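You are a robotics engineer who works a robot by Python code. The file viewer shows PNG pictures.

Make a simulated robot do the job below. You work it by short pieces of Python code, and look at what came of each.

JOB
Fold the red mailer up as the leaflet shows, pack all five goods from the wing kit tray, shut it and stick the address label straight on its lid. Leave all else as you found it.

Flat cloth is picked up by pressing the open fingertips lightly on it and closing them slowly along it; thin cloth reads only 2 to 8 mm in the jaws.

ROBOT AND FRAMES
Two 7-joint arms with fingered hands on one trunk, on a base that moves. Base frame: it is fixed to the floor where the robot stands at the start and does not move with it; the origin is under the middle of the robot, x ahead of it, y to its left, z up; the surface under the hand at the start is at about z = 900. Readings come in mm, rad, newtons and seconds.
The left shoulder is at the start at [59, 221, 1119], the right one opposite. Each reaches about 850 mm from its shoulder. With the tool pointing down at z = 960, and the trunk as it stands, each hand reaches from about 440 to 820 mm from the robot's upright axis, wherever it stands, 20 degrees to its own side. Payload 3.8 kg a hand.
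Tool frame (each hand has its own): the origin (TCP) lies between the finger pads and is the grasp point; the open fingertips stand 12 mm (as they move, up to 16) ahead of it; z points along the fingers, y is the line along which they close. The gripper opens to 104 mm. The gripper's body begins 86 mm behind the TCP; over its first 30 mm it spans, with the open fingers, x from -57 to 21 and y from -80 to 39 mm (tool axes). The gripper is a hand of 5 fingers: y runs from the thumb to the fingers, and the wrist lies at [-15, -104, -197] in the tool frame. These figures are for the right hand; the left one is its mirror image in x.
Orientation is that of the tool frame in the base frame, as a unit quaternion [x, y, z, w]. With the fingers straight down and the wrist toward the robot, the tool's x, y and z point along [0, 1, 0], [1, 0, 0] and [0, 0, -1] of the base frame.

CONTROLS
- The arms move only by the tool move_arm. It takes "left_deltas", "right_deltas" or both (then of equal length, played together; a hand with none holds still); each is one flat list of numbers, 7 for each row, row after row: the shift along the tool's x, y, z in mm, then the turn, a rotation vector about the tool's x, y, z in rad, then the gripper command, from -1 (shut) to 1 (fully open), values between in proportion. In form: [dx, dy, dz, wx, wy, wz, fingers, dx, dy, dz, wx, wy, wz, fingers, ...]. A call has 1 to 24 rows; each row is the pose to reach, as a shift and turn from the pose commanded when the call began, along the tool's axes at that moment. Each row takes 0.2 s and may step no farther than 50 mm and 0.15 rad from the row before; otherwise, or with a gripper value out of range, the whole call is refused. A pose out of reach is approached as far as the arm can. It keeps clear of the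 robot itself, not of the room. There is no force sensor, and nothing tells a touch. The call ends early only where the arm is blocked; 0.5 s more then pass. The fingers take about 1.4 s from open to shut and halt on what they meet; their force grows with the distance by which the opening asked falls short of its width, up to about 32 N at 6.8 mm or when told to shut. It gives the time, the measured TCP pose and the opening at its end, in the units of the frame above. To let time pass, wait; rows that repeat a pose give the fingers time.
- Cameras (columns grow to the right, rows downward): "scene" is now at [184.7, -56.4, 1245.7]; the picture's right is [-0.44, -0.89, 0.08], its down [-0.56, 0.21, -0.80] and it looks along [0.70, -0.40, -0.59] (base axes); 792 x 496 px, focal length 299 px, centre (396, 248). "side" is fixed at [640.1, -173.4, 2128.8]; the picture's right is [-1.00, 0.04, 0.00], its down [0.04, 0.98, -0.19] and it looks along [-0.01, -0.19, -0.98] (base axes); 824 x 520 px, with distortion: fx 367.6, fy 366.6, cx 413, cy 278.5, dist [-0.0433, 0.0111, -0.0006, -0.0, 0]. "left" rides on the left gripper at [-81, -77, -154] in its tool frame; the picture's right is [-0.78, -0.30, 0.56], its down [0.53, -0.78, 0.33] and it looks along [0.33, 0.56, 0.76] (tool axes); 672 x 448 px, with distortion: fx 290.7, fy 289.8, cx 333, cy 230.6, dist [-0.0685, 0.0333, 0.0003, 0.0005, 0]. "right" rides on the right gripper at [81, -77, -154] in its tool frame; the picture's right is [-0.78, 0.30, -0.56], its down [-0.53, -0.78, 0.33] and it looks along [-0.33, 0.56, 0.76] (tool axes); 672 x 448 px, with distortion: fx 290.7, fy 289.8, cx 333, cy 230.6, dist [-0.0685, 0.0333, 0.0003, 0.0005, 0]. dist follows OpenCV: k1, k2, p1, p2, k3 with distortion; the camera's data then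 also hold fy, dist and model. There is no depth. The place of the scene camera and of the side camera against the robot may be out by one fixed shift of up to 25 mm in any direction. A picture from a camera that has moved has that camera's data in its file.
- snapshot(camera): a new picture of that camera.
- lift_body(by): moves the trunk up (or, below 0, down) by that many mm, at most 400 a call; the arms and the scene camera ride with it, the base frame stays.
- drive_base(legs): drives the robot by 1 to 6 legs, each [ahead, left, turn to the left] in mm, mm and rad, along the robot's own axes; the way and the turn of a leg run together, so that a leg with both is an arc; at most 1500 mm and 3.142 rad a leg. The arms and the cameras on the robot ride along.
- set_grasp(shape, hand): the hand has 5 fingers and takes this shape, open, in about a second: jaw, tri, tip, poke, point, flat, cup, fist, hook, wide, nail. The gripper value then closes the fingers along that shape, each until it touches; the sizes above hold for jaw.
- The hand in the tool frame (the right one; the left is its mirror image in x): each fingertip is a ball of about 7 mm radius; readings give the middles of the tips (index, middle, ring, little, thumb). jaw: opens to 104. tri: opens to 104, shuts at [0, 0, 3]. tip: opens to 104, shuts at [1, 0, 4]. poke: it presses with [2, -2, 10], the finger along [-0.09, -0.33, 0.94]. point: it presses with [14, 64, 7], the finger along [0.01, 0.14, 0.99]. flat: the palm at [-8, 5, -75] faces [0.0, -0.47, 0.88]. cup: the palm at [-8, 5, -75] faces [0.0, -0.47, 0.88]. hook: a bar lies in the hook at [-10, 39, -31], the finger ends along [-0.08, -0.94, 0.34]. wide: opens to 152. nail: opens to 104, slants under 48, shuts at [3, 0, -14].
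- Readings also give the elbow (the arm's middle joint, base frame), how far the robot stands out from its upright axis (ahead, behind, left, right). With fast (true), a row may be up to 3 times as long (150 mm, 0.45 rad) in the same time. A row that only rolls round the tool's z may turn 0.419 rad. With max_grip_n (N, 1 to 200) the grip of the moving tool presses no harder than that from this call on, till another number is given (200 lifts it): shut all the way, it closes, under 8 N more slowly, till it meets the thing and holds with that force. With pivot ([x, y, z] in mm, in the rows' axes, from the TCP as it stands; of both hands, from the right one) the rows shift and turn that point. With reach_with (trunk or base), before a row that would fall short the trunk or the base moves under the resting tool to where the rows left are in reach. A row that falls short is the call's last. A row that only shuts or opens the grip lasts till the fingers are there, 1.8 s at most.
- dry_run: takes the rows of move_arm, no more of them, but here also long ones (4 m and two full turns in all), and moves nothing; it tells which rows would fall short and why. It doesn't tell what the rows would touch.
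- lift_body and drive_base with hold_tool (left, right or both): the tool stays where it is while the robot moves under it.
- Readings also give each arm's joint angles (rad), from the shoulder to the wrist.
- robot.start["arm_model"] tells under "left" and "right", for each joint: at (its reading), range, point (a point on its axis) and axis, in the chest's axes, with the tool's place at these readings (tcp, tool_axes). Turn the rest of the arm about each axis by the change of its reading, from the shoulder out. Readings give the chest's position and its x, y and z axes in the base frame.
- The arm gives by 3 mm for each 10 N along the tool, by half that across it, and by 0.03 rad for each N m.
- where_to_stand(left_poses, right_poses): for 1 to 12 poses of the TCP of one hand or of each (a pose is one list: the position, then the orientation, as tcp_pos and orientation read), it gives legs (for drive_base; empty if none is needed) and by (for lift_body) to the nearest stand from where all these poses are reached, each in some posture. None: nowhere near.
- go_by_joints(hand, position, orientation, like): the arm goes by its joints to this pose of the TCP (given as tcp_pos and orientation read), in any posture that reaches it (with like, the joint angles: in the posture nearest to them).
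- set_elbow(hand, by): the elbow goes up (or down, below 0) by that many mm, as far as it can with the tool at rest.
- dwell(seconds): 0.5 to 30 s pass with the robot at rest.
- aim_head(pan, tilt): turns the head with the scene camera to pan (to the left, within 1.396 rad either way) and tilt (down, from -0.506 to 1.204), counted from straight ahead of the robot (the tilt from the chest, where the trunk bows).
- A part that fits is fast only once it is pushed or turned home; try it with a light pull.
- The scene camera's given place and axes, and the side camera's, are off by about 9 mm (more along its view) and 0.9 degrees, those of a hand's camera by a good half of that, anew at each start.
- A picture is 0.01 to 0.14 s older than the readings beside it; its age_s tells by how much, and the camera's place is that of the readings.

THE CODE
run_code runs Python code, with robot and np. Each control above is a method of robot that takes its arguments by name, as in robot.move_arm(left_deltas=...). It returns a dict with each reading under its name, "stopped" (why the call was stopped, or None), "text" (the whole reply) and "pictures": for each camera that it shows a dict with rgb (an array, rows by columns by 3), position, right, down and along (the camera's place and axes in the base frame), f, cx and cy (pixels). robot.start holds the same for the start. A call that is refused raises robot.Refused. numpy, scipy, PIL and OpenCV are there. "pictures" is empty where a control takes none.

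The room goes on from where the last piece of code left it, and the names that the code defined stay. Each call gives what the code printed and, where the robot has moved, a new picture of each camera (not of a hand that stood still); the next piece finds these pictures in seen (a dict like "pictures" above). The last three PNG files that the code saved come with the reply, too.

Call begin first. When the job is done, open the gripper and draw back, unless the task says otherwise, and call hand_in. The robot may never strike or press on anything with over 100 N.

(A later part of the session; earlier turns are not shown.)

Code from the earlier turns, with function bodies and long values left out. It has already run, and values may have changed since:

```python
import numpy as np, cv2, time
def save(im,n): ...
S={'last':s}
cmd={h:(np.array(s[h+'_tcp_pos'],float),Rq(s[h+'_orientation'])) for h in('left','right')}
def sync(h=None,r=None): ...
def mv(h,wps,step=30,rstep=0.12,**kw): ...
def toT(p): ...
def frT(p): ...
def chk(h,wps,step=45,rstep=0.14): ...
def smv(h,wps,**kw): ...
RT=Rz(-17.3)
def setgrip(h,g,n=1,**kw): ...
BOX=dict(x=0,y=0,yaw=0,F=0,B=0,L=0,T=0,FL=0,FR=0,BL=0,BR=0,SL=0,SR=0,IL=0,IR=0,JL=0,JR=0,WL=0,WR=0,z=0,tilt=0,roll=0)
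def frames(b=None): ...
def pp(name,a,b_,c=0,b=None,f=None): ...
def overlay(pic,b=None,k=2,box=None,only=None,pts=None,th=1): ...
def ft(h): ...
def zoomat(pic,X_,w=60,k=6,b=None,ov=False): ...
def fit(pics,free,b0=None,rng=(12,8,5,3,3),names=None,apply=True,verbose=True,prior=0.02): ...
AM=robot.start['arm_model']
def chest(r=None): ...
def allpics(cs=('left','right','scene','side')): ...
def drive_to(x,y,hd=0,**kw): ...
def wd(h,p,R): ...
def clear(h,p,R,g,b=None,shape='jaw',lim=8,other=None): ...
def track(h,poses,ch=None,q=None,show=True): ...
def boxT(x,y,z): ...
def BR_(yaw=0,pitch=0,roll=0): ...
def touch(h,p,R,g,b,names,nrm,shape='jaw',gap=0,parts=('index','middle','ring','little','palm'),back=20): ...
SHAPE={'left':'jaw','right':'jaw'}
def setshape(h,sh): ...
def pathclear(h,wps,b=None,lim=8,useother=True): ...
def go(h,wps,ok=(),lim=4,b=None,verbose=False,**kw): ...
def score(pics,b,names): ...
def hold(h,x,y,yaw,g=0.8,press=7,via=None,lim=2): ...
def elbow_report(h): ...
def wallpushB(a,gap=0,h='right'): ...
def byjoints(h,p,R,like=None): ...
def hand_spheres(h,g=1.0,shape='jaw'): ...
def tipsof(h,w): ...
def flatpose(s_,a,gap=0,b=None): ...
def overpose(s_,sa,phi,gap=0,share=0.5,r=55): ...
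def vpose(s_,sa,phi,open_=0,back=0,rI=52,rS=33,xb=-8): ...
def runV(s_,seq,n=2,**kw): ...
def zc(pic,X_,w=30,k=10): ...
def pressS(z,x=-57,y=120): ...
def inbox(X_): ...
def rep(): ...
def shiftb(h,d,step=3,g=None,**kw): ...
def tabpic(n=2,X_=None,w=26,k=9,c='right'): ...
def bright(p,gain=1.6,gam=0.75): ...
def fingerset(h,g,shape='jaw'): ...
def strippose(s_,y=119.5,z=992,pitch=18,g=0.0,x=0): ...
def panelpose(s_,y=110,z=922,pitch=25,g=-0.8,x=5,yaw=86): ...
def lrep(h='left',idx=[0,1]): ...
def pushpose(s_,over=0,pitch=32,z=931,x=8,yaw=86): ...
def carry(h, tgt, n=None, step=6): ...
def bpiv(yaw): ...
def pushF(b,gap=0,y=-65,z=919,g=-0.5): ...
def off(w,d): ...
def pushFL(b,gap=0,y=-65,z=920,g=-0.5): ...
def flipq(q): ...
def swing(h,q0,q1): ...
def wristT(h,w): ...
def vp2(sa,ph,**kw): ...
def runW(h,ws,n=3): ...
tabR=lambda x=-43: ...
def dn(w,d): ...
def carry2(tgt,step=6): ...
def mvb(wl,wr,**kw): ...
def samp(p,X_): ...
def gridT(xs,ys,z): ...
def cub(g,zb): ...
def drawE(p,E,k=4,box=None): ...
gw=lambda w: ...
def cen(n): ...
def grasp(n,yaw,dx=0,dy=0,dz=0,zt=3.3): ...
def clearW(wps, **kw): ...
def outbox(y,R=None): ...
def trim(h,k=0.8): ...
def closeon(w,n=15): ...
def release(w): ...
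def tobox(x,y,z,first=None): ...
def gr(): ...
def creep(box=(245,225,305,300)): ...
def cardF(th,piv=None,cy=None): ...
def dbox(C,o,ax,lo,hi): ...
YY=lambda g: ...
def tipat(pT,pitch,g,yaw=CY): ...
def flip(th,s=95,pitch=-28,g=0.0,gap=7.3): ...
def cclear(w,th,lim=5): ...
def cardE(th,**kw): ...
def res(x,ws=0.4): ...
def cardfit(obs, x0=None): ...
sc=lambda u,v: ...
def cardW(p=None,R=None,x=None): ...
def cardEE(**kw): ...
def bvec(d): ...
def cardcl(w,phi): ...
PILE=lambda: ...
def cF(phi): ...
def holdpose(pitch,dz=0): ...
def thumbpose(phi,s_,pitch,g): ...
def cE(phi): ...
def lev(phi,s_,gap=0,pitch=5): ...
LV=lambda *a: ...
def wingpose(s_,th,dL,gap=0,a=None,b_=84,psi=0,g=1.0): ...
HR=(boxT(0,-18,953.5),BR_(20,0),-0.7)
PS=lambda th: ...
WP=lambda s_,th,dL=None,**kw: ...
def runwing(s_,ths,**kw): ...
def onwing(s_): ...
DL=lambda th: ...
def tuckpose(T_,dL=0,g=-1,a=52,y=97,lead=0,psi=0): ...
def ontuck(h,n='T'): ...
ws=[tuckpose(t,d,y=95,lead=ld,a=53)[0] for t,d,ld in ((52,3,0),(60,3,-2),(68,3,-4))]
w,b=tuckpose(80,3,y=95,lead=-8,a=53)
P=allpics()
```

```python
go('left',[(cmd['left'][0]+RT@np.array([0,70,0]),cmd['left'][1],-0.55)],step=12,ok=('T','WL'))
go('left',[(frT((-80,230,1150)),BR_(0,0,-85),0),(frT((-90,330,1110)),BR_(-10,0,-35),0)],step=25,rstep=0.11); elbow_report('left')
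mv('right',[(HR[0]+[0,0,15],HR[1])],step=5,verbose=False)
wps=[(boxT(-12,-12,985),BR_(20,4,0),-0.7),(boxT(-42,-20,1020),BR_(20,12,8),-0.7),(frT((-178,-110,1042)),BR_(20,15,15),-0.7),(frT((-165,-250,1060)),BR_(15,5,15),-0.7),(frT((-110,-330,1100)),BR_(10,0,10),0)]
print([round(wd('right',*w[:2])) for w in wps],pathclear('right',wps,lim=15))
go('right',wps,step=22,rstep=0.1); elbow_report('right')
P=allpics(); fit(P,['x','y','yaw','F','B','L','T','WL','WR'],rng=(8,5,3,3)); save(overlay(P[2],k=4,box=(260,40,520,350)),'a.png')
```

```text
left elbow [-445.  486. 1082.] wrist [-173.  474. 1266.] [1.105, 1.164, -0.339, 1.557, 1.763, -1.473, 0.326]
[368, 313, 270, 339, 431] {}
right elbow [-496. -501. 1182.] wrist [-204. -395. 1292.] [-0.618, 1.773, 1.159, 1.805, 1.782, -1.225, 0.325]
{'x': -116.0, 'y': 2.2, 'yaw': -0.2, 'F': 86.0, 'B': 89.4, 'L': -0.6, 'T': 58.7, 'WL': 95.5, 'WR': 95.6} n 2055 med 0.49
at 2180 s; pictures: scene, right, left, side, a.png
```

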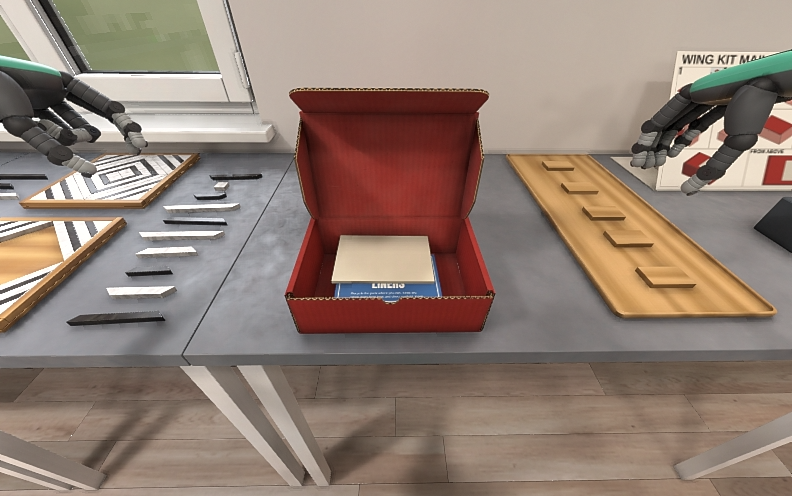

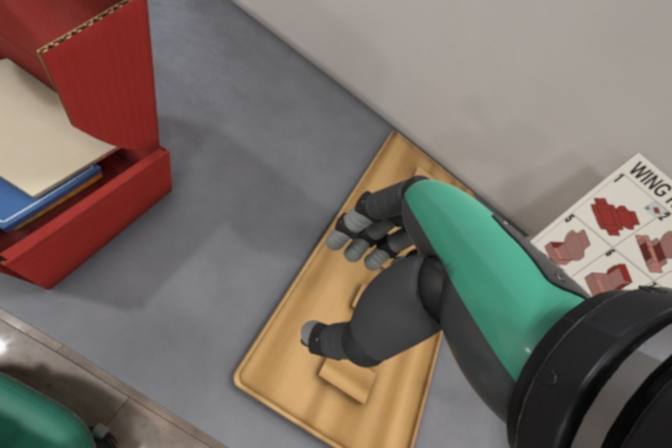

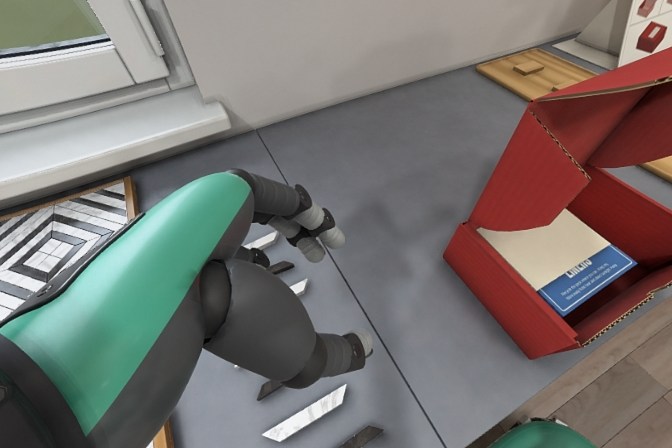

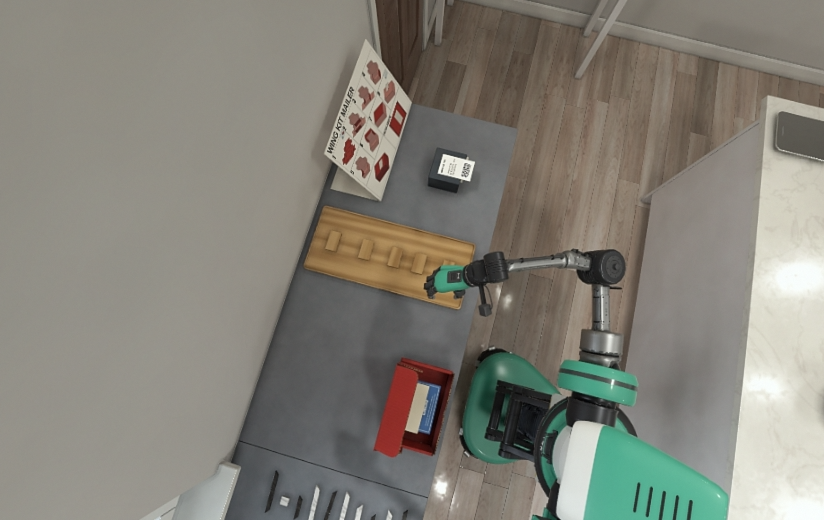

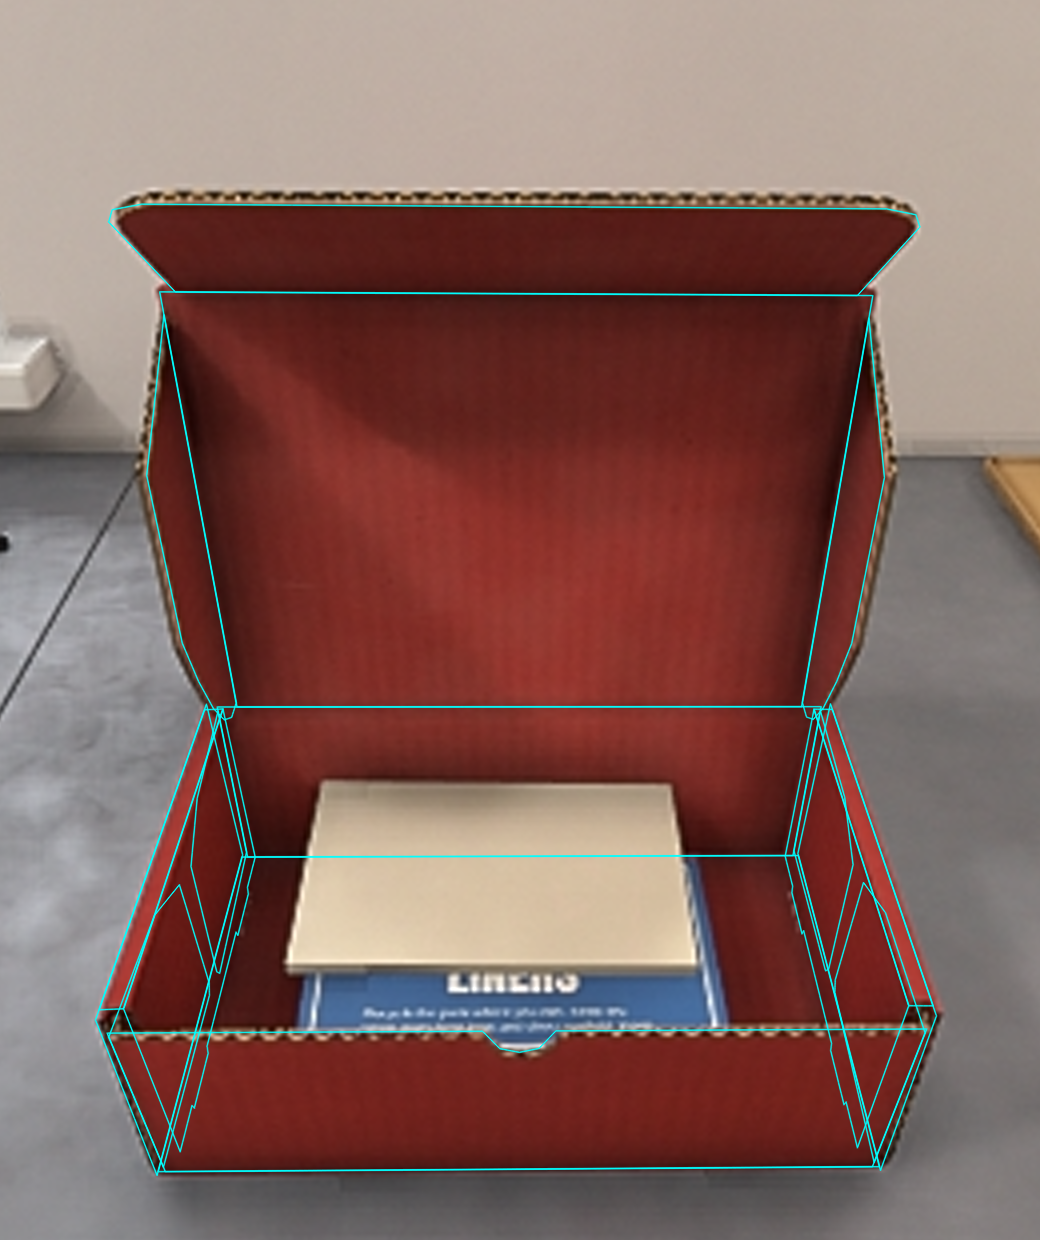

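```python
OFFS=9.3   # tip centre from the model plane on the outer side
def bl(lam,T_): return {'B':90,'L':lam-90,'T':T_}
def fingL(lam,df,P_,g,y=0,gap=0,T_=59):
    b=bl(lam,T_); R=BR_(0,P_); return (pp('L',159-df,y,-OFFS-gap,b=b)-R@np.array([-2.5,YY(g),3.7]),R,g),b
def vpin(lam,T_,dt=45,df=48,y=0,gapT=0):
    b=bl(lam,T_); f=frames(b); A=pp('T',dt,y,-OFFS-gapT,f=f); Fp=pp('L',159-df,y,-OFFS,f=f)
    d=(Fp-A)@frames()['0'][:3,:3]; P_=np.degrees(np.arctan2(d[2],d[0])); D=np.linalg.norm(d)
    gs=np.linspace(-1,1,201); g=float(np.interp(D-0.8,2*YY(gs),gs)); R=BR_(0,P_)
    return (A-R@np.array([0,-YY(g)-0.6,3]),R,g),b,P_
def tipT_(b): return inbox(pp('T',76,0,-2,b=b))[[0,2]]
for a in ((89,28,-30,1,0,10),(89,28,-30,1),(100,32,-28,1),(112,38,-25,1),(124,44,-22,1),(130,46,-20,1)):
    w,b=fingL(*a); print(a,toT(w[0]).round(0),wristT('right',w),clear('right',*w,b=b,shape='tri',lim=14))
for a in ((130,59,45,48,0,8),(132,59),(136,72),(141,85),(146,97),(150,105),(153,106),(156,105),(158.5,104)):
    w,b,P_=vpin(*a); print(a,round(P_),round(w[2],2),toT(w[0]).round(0),wristT('right',w),tipT_(b),clear('right',*w,b=b,shape='tri',lim=14))
```

```text
(89, 28, -30, 1, 0, 10) [ -62.    4. 1146.] [ -54.  -11. 1368.] {'L': ('index2', 10.7), 'T': ('thumb2', 3.7)}
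(89, 28, -30, 1) [ -72.    5. 1146.] [ -64.  -11. 1368.] {'L': ('index2', 0.7), 'T': ('index1', 6.1)}
(100, 32, -28, 1) [ -98.    5. 1140.] [ -97.  -10. 1363.] {'L': ('index2', 0.6), 'T': ('thumb3', 7.5)}
(112, 38, -25, 1) [-123.    5. 1126.] [-134.  -10. 1349.] {'L': ('index2', 0.6), 'T': ('thumb3', 3.3)}
(124, 44, -22, 1) [-144.    5. 1108.] [-167.  -10. 1330.] {'L': ('index2', 0.6), 'T': ('thumb3', 9.7)}
(130, 46, -20, 1) [-154.    5. 1098.] [-185.  -10. 1319.] {'L': ('middle2', 0.5)}
(130, 59, 45, 48, 0, 8) -26 0.53 [-140.    2. 1096.] [-148.  -13. 1319.] [ -96.1 1094.2] {'L': ('index2', -0.2), 'T': ('thumb3', 8.3)}
(132, 59) -19 0.44 [-143.    2. 1089.] [-176.  -13. 1309.] [ -99.9 1087.9] {'L': ('index2', -0.2), 'T': ('thumb3', 0.2)}
(136, 72) -9 0.37 [-150.    2. 1076.] [-221.  -12. 1287.] [-100.9 1058.8] {'L': ('index2', -0.1), 'T': ('thumb3', 0.1)}
(141, 85) 2 0.27 [-155.    2. 1061.] [-266.  -12. 1254.] [ -96.3 1029.1] {'L': ('index2', -0.1), 'T': ('thumb3', 0.1)}
(146, 97) 13 0.16 [-159.    2. 1047.] [-304.  -12. 1216.] [ -86.6 1004.4] {'L': ('index2', -0.0), 'T': ('thumb3', 0.1)}
(150, 105) 21 0.08 [-160.    2. 1036.] [-327.  -12. 1184.] [-77.8 988.9] {'L': ('index2', 0.0), 'T': ('thumb3', 0.1)}
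(153, 106) 24 0.07 [-163.    2. 1029.] [-338.  -12. 1167.] [-76.6 980.3] {'L': ('index2', 0.0), 'T': ('thumb3', 0.1)}
(156, 105) 27 0.08 [-165.    2. 1023.] [-346.  -12. 1152.] [-77.6 972.2] {'L': ('index2', 0.0), 'T': ('thumb3', 0.1)}
(158.5, 104) 29 0.09 [-167.    2. 1017.] [-353.  -12. 1140.] [-78.3 965.5] {'F': ('thumb3', 9.7), 'L': ('middle2', 0.0), 'T': ('thumb3', 0.1)}
at 2180 s; pictures: none, as the robot has not moved
```

```python
VS=((130,59,45,48,0,8),(132,59),(136,72),(141,85),(146,97),(150,105),(153,106),(156,105),(158.5,104))
def backstop(yaw,pitch,y0,roll=0,z=974,gap=0,shape='jaw',g=-1):
    R=BR_(yaw,pitch,roll); p=boxT(130,y0,z); 
    p=touch('left',p,R,g,{'B':90},['B'],bvec([-1,0,0]),shape,gap=gap,parts=('index','middle','ring','little','thumb'),back=0)
    return (p,R,g)
Wb=frames()['0']
for yaw in (0,-25,-50,-75):
  for pit,rol in ((-20,0),(-30,0),(-25,-20),(-10,-20)):
    for y0 in (15,):
        w=backstop(yaw,pit,y0,rol); worst={}
        for a in VS:
            wr,b,_=vpin(*a)
            for k,v in clear('left',*w,b=b,lim=20,other=(*wr,'tri')).items():
                if k not in worst or v[-1]<worst[k][-1]: worst[k]=v
        print(yaw,pit,rol,inbox(w[0]),wristT('left',w),{k:v for k,v in worst.items() if k in('B','L','hand')})
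```

```text
0 -20 0 [104.9  15.  974. ] [ -41.   32. 1195.] {'B': ('thumb3', 0.0), 'L': ('thumb3', 0.0), 'hand': ('wrist', 'palm', 4.0)}
0 -30 0 [102.4  15.  974. ] [  -5.   32. 1197.] {'B': ('thumb3', 0.0), 'L': ('thumb3', 0.0)}
0 -25 -20 [103.9  15.  974. ] [ -23.  107. 1178.] {'B': ('thumb3', 0.0), 'L': ('thumb3', 0.0), 'hand': ('cam', 'middle0', 23.3)}
0 -10 -20 [108.8  15.  974. ] [ -75.  104. 1168.] {'B': ('thumb2', 0.1), 'L': ('thumb2', 0.1), 'hand': ('cam', 'palm', -17.1)}
-25 -20 0 [103.6  15.  974. ] [ -33.   43. 1195.] {'B': ('thumb3', 0.0), 'L': ('thumb3', 0.0), 'hand': ('cam', 'palm', -24.3)}
-25 -30 0 [101.3  15.  974. ] [  -1.   27. 1197.] {'B': ('thumb3', 0.0), 'L': ('thumb3', 0.0), 'hand': ('cam', 'palm', 6.4)}
-25 -25 -20 [101.1  15.  974. ] [  14.  103. 1178.] {'B': ('thumb3', 0.0), 'L': ('thumb3', 0.0), 'hand': ('cam', 'middle0', 16.1)}
-25 -10 -20 [104.8  15.  974. ] [ -36.  124. 1168.] {'B': ('thumb2', 0.1), 'L': ('thumb2', 0.1), 'hand': ('cam', 'palm', -19.6)}
-50 -20 0 [100.  15. 974.] [ -24.   50. 1195.] {'B': ('thumb3', 0.0), 'L': ('thumb3', 0.0), 'hand': ('cam', 'palm', -34.6)}
-50 -30 0 [ 98.2  15.  974. ] [  -1.   20. 1197.] {'B': ('thumb3', 0.0), 'L': ('thumb3', 0.0), 'hand': ('cam', 'palm', -34.1)}
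-50 -25 -20 [ 97.5  15.  974. ] [  44.   83. 1178.] {'B': ('thumb3', -0.0), 'L': ('thumb3', 1.0), 'hand': ('cam', 'palm', 10.6)}
-50 -10 -20 [ 99.1  15.  974. ] [   6.  125. 1168.] {'B': ('thumb3', -0.0), 'L': ('thumb3', 0.1), 'hand': ('cam', 'palm', 0.9)}
-75 -20 0 [ 94.8  15.  974. ] [ -14.   50. 1195.] {'B': ('thumb3', 0.1), 'L': ('thumb3', 0.1), 'hand': ('cam', 'palm', -30.1)}
-75 -30 0 [ 94.2  15.  974. ] [  -5.   12. 1197.] {'B': ('index2', -0.0), 'L': ('thumb3', 0.6), 'hand': ('cam', 'palm', -30.5)}
-75 -25 -20 [ 96.2  15.  974. ] [  65.   50. 1178.] {'B': ('index2', -0.0), 'L': ('thumb3', 4.6), 'hand': ('cam', 'palm', 9.9)}
-75 -10 -20 [ 95.1  15.  974. ] [  46.  105. 1168.] {'B': ('index2', -0.0), 'L': ('thumb3', 2.3), 'hand': ('cam', 'palm', 23.4)}
at 2180 s; pictures: none, as the robot has not moved
```

```python
drive_to(-570,-45,0)
P=allpics(); fit(P,['x','y','yaw','B','L','T'],rng=(8,5,3,3)); Wb=frames()['0']
BS=backstop(0,-32,18,-10,z=970)
LW=[(frT((-30,260,1070)),BR_(0,-20,-20),-1),(frT((15,215,1010)),BR_(0,-30,-15),-1)]
LI=[(frT((15,90,990)),BR_(0,-32,-12),-1),(BS[0]+bvec([14,0,0]),BS[1],-1),BS]
print(pathclear('left',LW,lim=20),chk('left',LW+LI)[1][:250],[round(wd('left',*w[:2])) for w in LW+LI])
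B1=((89,24,-34,1,0,10),(89,24,-34,1),(100,30,-31,1),(112,37,-28,1),(124,44,-25,0.9),(128,46,-24,0.8))
w0=fingL(*B1[0])[0]
RW=[(frT((-90,-260,1180)),BR_(0,-15,5),1),(w0[0]+RT@np.array([0,-170,50]),w0[1],1),(w0[0]+[0,0,50],w0[1],1),w0]
for a in B1: w,b=fingL(*a); print(a,clear('right',*w,b=b,shape='tri',lim=14,other=(*LW[-1],'jaw')))
SHAPE['right']='tri'; print(pathclear('right',RW,lim=12)); SHAPE['right']='jaw'
print(chk('right',RW+[fingL(*a)[0] for a in B1[2:]]+[vpin(*a)[0] for a in VS])[1][:250],[round(wd('right',*w[:2])) for w in RW])
```

```text
base [-573.5  -42.     0.1] None
{'x': -115.9, 'y': 2.5, 'yaw': -0.2, 'B': 89.5, 'L': -1.3, 'T': 59.6} n 1896 med 0.47
{} every row is in reach
left fingertips at the last pose, as now bent (base frame): [[761.0, -41.0, 951.0], [766.0, -24.0, 948.0], [773.0, 3.0, 1017.0], [779.0, 14.0, 1020.0], [712.0, -10.0, 986.0]] [509, 559, 554, 547, 534]
(89, 24, -34, 1, 0, 10) {'L': ('index2', 10.6), 'T': ('thumb3', 5.3)}
(89, 24, -34, 1) {'L': ('index2', 0.6), 'T': ('index1', 7.5)}
(100, 30, -31, 1) {'L': ('middle2', 0.6), 'T': ('thumb3', 8.5)}
(112, 37, -28, 1) {'L': ('middle2', 0.6), 'T': ('thumb3', 7.1)}
(124, 44, -25, 0.9) {'L': ('middle2', 0.5), 'T': ('thumb3', 12.6)}
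(128, 46, -24, 0.8) {'L': ('middle2', 0.5), 'T': ('thumb3', 13.2)}
{'L': ('index2', 7.5), 'T': ('thumb3', 7.3)}
right hand would fall short: row 2, 3, 4, 5, 6, 7, 8, 9, 10, 11, 12, 13, 14, 15, 16, 17 (row 2: joint 2 at its end (1 is at the shoulder); short by 32.0 mm and 0.105 rad; another posture of the arm reaches the last pose; with reach_with the robot loo [462, 570, 619, 597]
at 2182 s; pictures: scene, right, left, side
```

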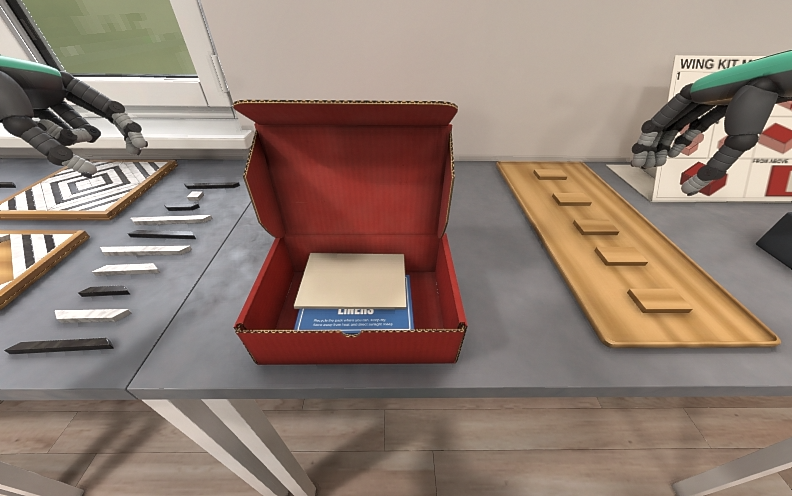

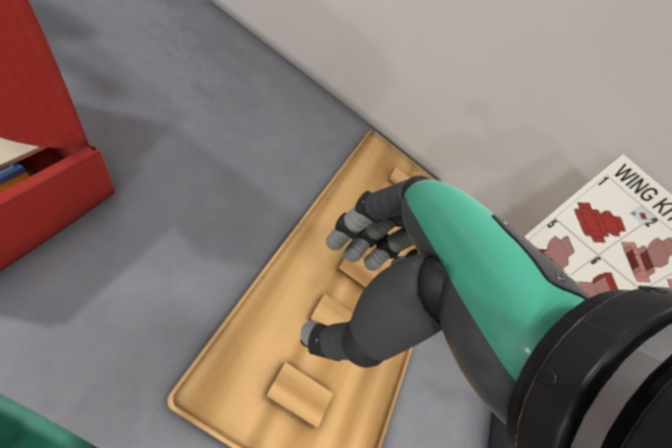

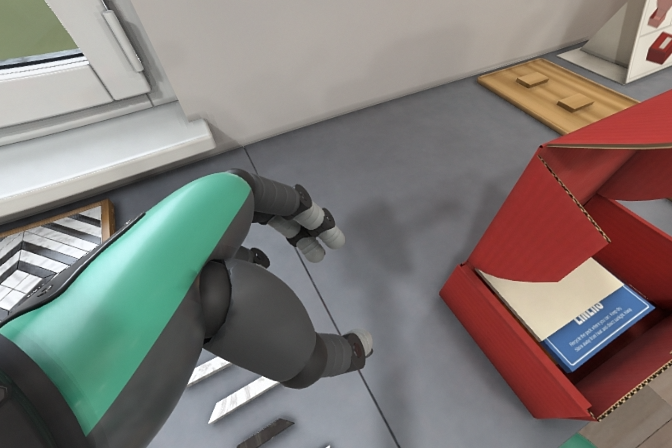

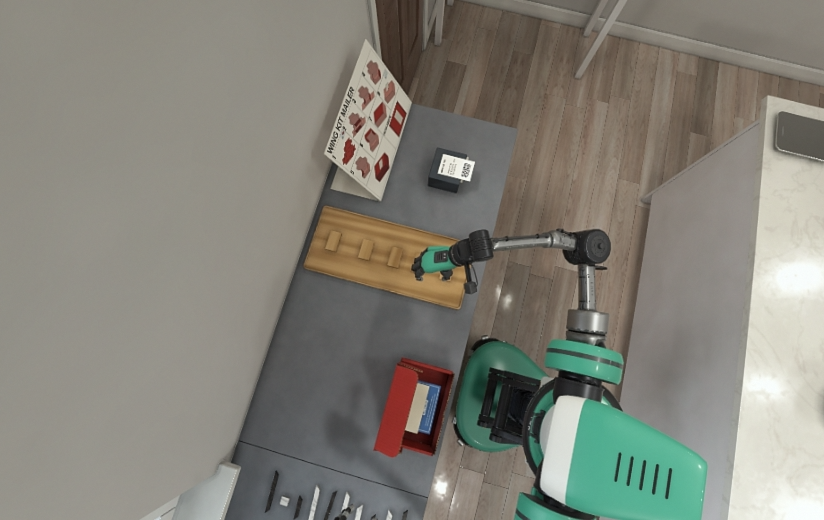

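```python
print(AM['right']['range'],np.round(S['last']['right_joint angles'],2)); print([k for k in S['last']]); print(chest())
```

```text
[[-1.15192, 2.96706], [-0.40143, 2.56563], [-2.56563, 2.56563], [0.03491, 2.51327], [-2.86234, 2.86234], [-2.00713, 2.00713], [-3.00197, 3.00197]] [-0.62  1.77  1.16  1.81  1.78 -1.23  0.32]
['stopped', 'text', 'time_s', 'left_tcp_pos', 'left_orientation', 'left_width', 'left_shape', 'left_fingertips', 'left_joint angles', 'left_elbow', 'right_tcp_pos', 'right_orientation', 'right_width', 'right_shape', 'right_fingertips', 'right_joint angles', 'right_elbow', 'trunk travel left (down, up)', 'robot x, y, heading', 'stands out', 'chest position', 'chest axes', 'head pan, tilt', 'pictures']
(array([ 203.6,   79.8, 1135.2]), array([[ 0.943,  0.295,  0.152],
       [-0.292,  0.955, -0.046],
       [-0.159, -0.001,  0.987]]))
at 2182 s; pictures: none, as the robot has not moved
```

```python
q=np.array(S['last']['right_joint angles']); qf=flipq(q); print(qf.round(2)); print(swing('right',q,qf))
poses=[w[:2] for w in RW+[fingL(*a)[0] for a in B1[2:]]+[vpin(*a)[0] for a in VS]]
print(track('right',poses,q=qf)[0])
```

```text
[ 2.52  1.37 -1.98  1.81  1.78 -1.23  0.32]
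[[ -62. -371. 1100.]
 [ -76. -419. 1102.]
 [ -84. -439. 1092.]
 [ -81. -429. 1081.]
 [ -72. -399. 1078.]
 [ -64. -373. 1086.]
 [ -62. -371. 1100.]]
[ 2.63  0.92 -1.94  1.66  1.94 -1.54  0.72] 0.0 elbow [-385. -480. 1278.] wrist [-140. -294. 1395.]
[ 2.45  0.37 -1.89  1.02  2.13 -1.84  0.63] 0.0 elbow [-297. -343. 1308.] wrist [ -36. -180. 1425.]
[ 2.35 -0.21 -1.85  0.42  2.17 -1.92  0.66] 0.0 elbow [-284. -176. 1285.] wrist [ -36.  -10. 1425.]
[ 2.33 -0.05 -1.86  0.78  2.17 -1.76  0.8 ] 0.0 elbow [-272. -222. 1286.] wrist [ -36.  -10. 1375.]
[ 2.41  0.1  -1.84  1.13  2.17 -1.64  0.98] 0.0 elbow [-282. -266. 1306.] wrist [ -84.  -10. 1367.]
[ 2.45  0.19 -1.84  1.36  2.14 -1.55  1.09] 0.0 elbow [-291. -290. 1316.] wrist [-121.  -10. 1353.]
[ 2.48  0.24 -1.85  1.53  2.1  -1.47  1.19] 0.0 elbow [-298. -305. 1321.] wrist [-152.  -10. 1333.]
[ 2.48  0.25 -1.86  1.57  2.08 -1.44  1.22] 0.0 elbow [-299. -308. 1322.] wrist [-159.  -10. 1325.]
[ 2.46  0.25 -1.87  1.55  2.09 -1.45  1.2 ] 0.0 elbow [-294. -308. 1316.] wrist [-149.  -12. 1319.]
[ 2.5   0.27 -1.88  1.67  2.01 -1.37  1.29] 0.0 elbow [-303. -316. 1325.] wrist [-176.  -12. 1309.]
[ 2.58  0.3  -1.91  1.86  1.85 -1.27  1.47] 0.0 elbow [-319. -323. 1338.] wrist [-221.  -12. 1287.]
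[ 2.65  0.28 -1.94  2.04  1.64 -1.2   1.7 ] 0.0 elbow [-333. -320. 1352.] wrist [-267.  -12. 1254.]
[ 2.69  0.23 -1.98  2.18  1.42 -1.21  1.96] 0.0 elbow [-341. -305. 1361.] wrist [-304.  -12. 1216.]
[ 2.71  0.17 -2.01  2.26  1.27 -1.25  2.15] 0.0 elbow [-344. -286. 1366.] wrist [-327.  -12. 1184.]
[ 2.72  0.12 -2.02  2.29  1.2  -1.29  2.24] 0.0 elbow [-344. -274. 1367.] wrist [-338.  -12. 1167.]
[ 2.72  0.08 -2.03  2.31  1.15 -1.32  2.31] 0.0 elbow [-343. -262. 1366.] wrist [-347.  -12. 1152.]
[ 2.71  0.05 -2.04  2.33  1.12 -1.36  2.37] 0.0 elbow [-343. -252. 1366.] wrist [-353.  -12. 1140.]
0.03524270820852813
at 2182 s; pictures: none, as the robot has not moved
```

```python
byjoints('right',*cmd['right'],like=qf)
print(S['last']['trunk travel left (down, up)'])
r=robot.lift_body(by=70); sync(r=r); print(r['stopped'],chest(),toT(cmd['left'][0]).round(),toT(cmd['right'][0]).round())
setshape('right','tri'); setshape('left','jaw')
P=allpics(); fit(P,['x','y','yaw','B','L','T'],rng=(8,5,3,3)); Wb=frames()['0']
BS=backstop(0,-32,18,-10,z=970)
LW=[(frT((-20,270,1090)),BR_(0,-20,-20),-1),(frT((15,215,1010)),BR_(0,-30,-15),-1)]
LI=[(frT((15,90,990)),BR_(0,-32,-12),-1),(BS[0]+bvec([14,0,0]),BS[1],-1),BS]
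w0=fingL(*B1[0])[0]
RW=[(frT((-70,-280,1190)),BR_(0,-15,5),1),(w0[0]+RT@np.array([0,-170,35]),w0[1],1),(w0[0]+[0,0,35],w0[1],1),w0]
print(pathclear('left',LW,lim=20),chk('left',LW+LI)[1][:150])
print(pathclear('right',RW,lim=12),chk('right',RW+[fingL(*a)[0] for a in B1[2:]]+[vpin(*a)[0] for a in VS])[1][:250],[round(wd('right',*w[:2])) for w in RW])
```

```text
None
right elbow [-446. -547. 1174.] wrist [-158. -439. 1292.] [2.379, 1.384, -1.82, 1.815, 1.756, -1.25, 0.333]
[-209.0, 247.0]
None (array([ 183.3,   84.5, 1205.2]), array([[ 0.952,  0.295,  0.082],
       [-0.294,  0.955, -0.025],
       [-0.086,  0.   ,  0.996]])) [ -46.  290. 1178.] [ -63. -371. 1169.]
{'x': -115.2, 'y': 2.5, 'yaw': -0.0, 'B': 90.4, 'L': -2.3, 'T': 60.1} n 2106 med 0.46
{} every row is in reach
left fingertips at the last pose, as now bent (base frame): [[780.0, -45.0, 942.0], [788.0, -30.0, 937.0], [795.0, -16.0, 937.0]
{'L': ('index2', 8.2), 'T': ('thumb3', 6.8)} every row is in reach
right fingertips at the last pose, as now bent (base frame): [[640.0, 0.0, 1042.0], [638.0, -17.0, 1043.0], [550.0, -7.0, 1064.0], [543.0, -17.0, 1068.0], [539.0, 23.0, 988.0]] [466, 550, 600, 589]
at 2194 s; pictures: scene, right, left, side
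```

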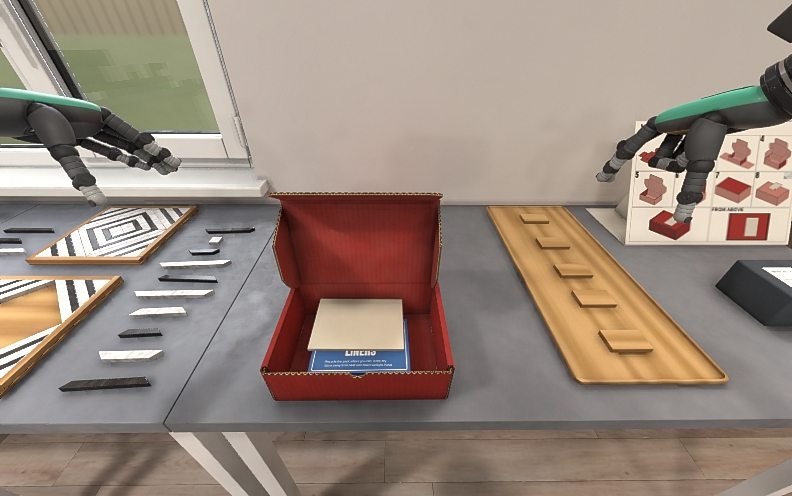

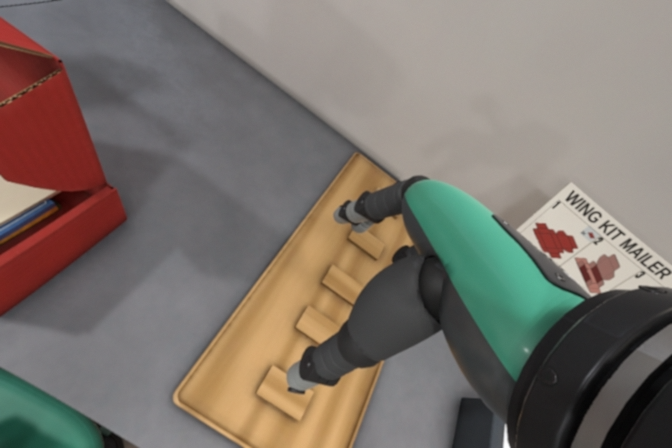

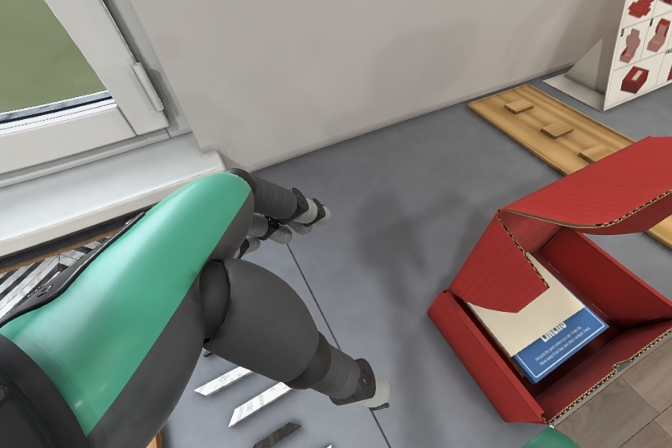

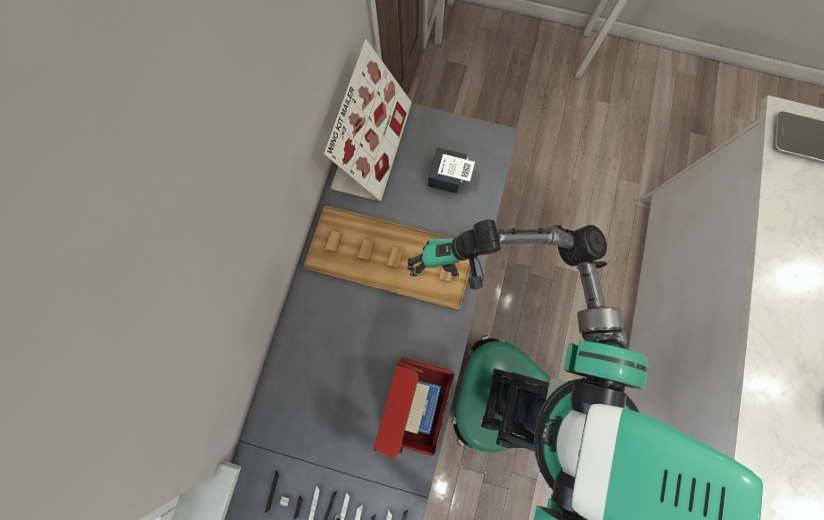

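```python
setgrip('left',-1,1,verbose=False)
go('left',LW,step=22,rstep=0.1,verbose=True)
go('right',RW,step=20,rstep=0.1,verbose=True); print(trim('right'))
r=robot.aim_head(pan=0.1,tilt=0.65); sync(r=r) if False else S.__setitem__('last',r)
P=allpics(); fit(P,['x','y','yaw','B','L','T'],rng=(8,5,3,3)); print(ontuck('right','L'),ontuck('right'))
save(overlay(P[1],k=2,only=['WL','L','T','WR']),'a.png')
```

```text
left at [  13.   215.7 1012.6] err [-2.   0.7  2.6] rot [ 0.1  0.4 -0.1] w 20.1
right at [ -58.7    3.4 1153.8] err [ 0.1 -1.6  0.8] rot [-0.2 -0.1 -0.1] w 97.8
[ 0.1 -1.6  0.8]
{'x': -115.2, 'y': 2.1, 'yaw': -0.0, 'B': 88.9, 'L': 0.6, 'T': 58.0} n 1646 med 0.49
[[136.4, 11.8, -17.5], [135.0, -5.2, -20.1], [201.6, 3.6, 78.3]] [[-26.9, 11.8, 9.9], [-29.8, -5.2, 9.7], [89.0, 3.6, 5.4]]
at 2214 s; pictures: scene, right, left, side, a.png
```

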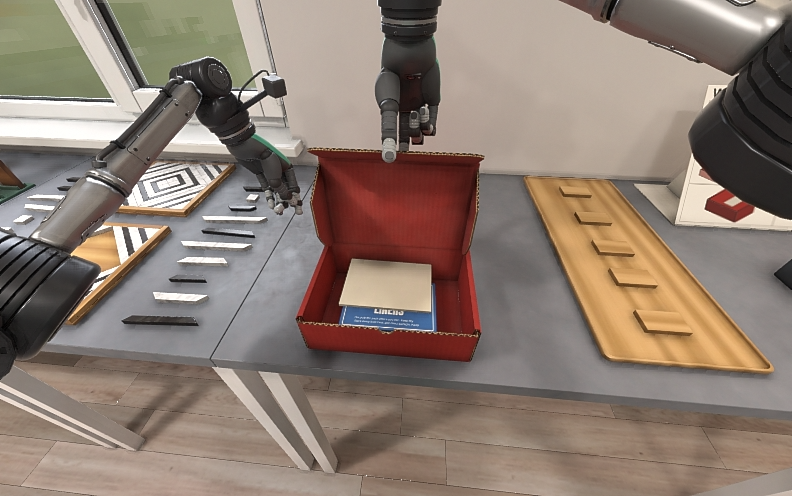

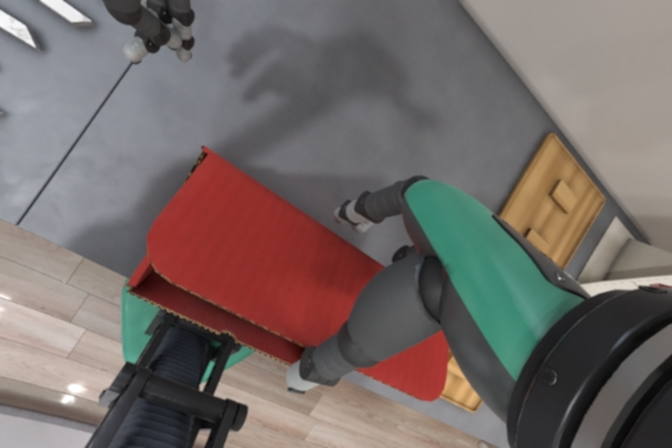

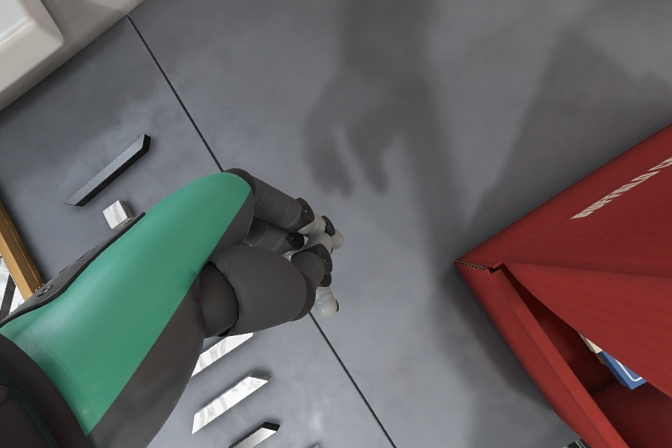

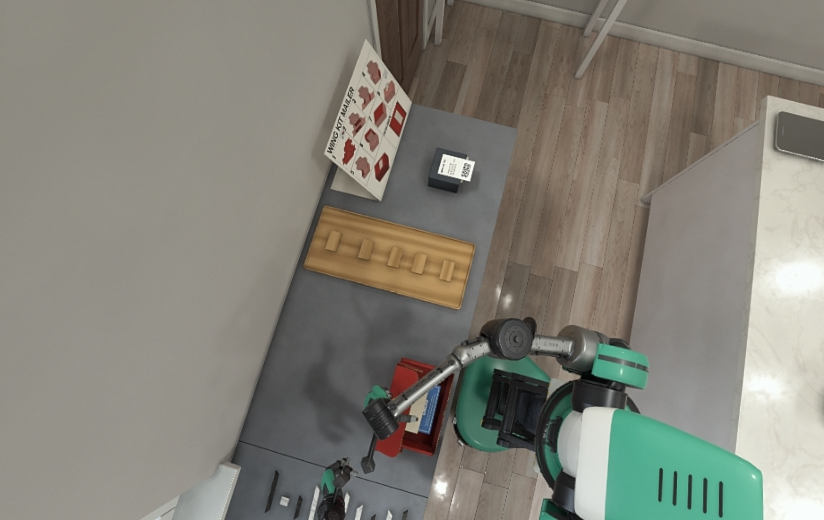

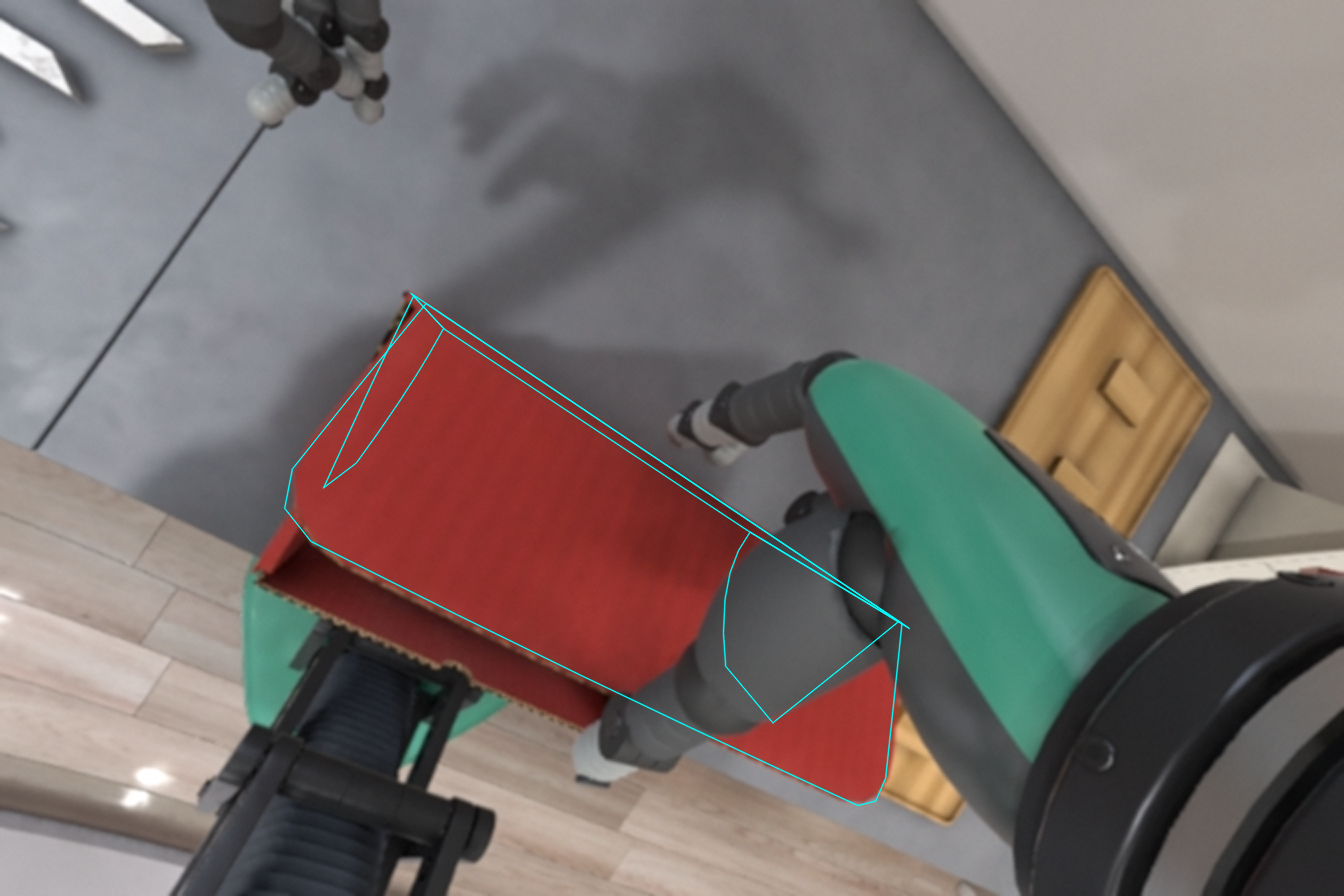

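```python
print(ft('left')); setgrip('left',0,3,verbose=False); setgrip('left',-0.88,4,verbose=False); print(ft('left'),ft('right'))
GB=-0.88
BS=backstop(0,-32,18,-10,z=970,g=GB)
LI=[(frT((15,90,990)),BR_(0,-32,-12),GB),(BS[0]+bvec([14,0,0]),BS[1],GB),BS]
smv('right',[fingL(*a)[0] for a in ((89,24,-34,1),(95,27,-32.5,1),(100,30,-31,1),(106,34,-29.5,1),(112,37,-28,1))],step=5,rstep=0.05,verbose=True)
BOX.update(bl(112,59))
P=allpics(); fit(P,['x','y','yaw','tilt','B','L','T'],rng=(10,5,3,3)); print(ontuck('right','L'),ontuck('right'))
save(overlay(P[0],k=3,only=['WL','L','T','WR','SL','B'],box=(400,100,672,448)),'a.png'); save(zoomat(P[2],boxT(0,0,1020),110,5),'b.png')
```

```text
[[ -6.1  35.3   8.5]
 [ 10.4  -6.8  -1.5]
 [ 27.5  24.7   0.2]
 [ 42.3  26.5 -11.7]
 [ -6.1  26.1 -11.9]]
[[ -6.    9.3   4.7]
 [ 11.5  10.    4.3]
 [ 27.4  11.2  -0.7]
 [ 43.8  12.9 -12.6]
 [ -0.4 -11.1   3.6]] [[  8.4  56.2   4.2]
 [ -8.6  59.2   4. ]
 [-24.6  -7.1 -55.4]
 [-36.9  -8.2 -60.8]
 [ -0.2 -59.7   2.7]]
right at [-120.6    5.4 1131.4] err [0.6 0.8 1.5] rot [-0.1 -0.   0.2] w 104.3
{'x': -113.9, 'y': 2.3, 'yaw': 0.2, 'tilt': -1.2, 'B': 91.0, 'L': 17.5, 'T': 60.5} n 1636 med 0.5
[[122.7, 11.8, -6.5], [120.8, -5.5, -7.0], [209.7, 3.0, 73.1]] [[-23.5, 11.8, 28.4], [-24.9, -5.5, 29.8], [88.6, 3.0, -8.2]]
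at 2223 s; pictures: scene, right, left, side, a.png, b.png
```

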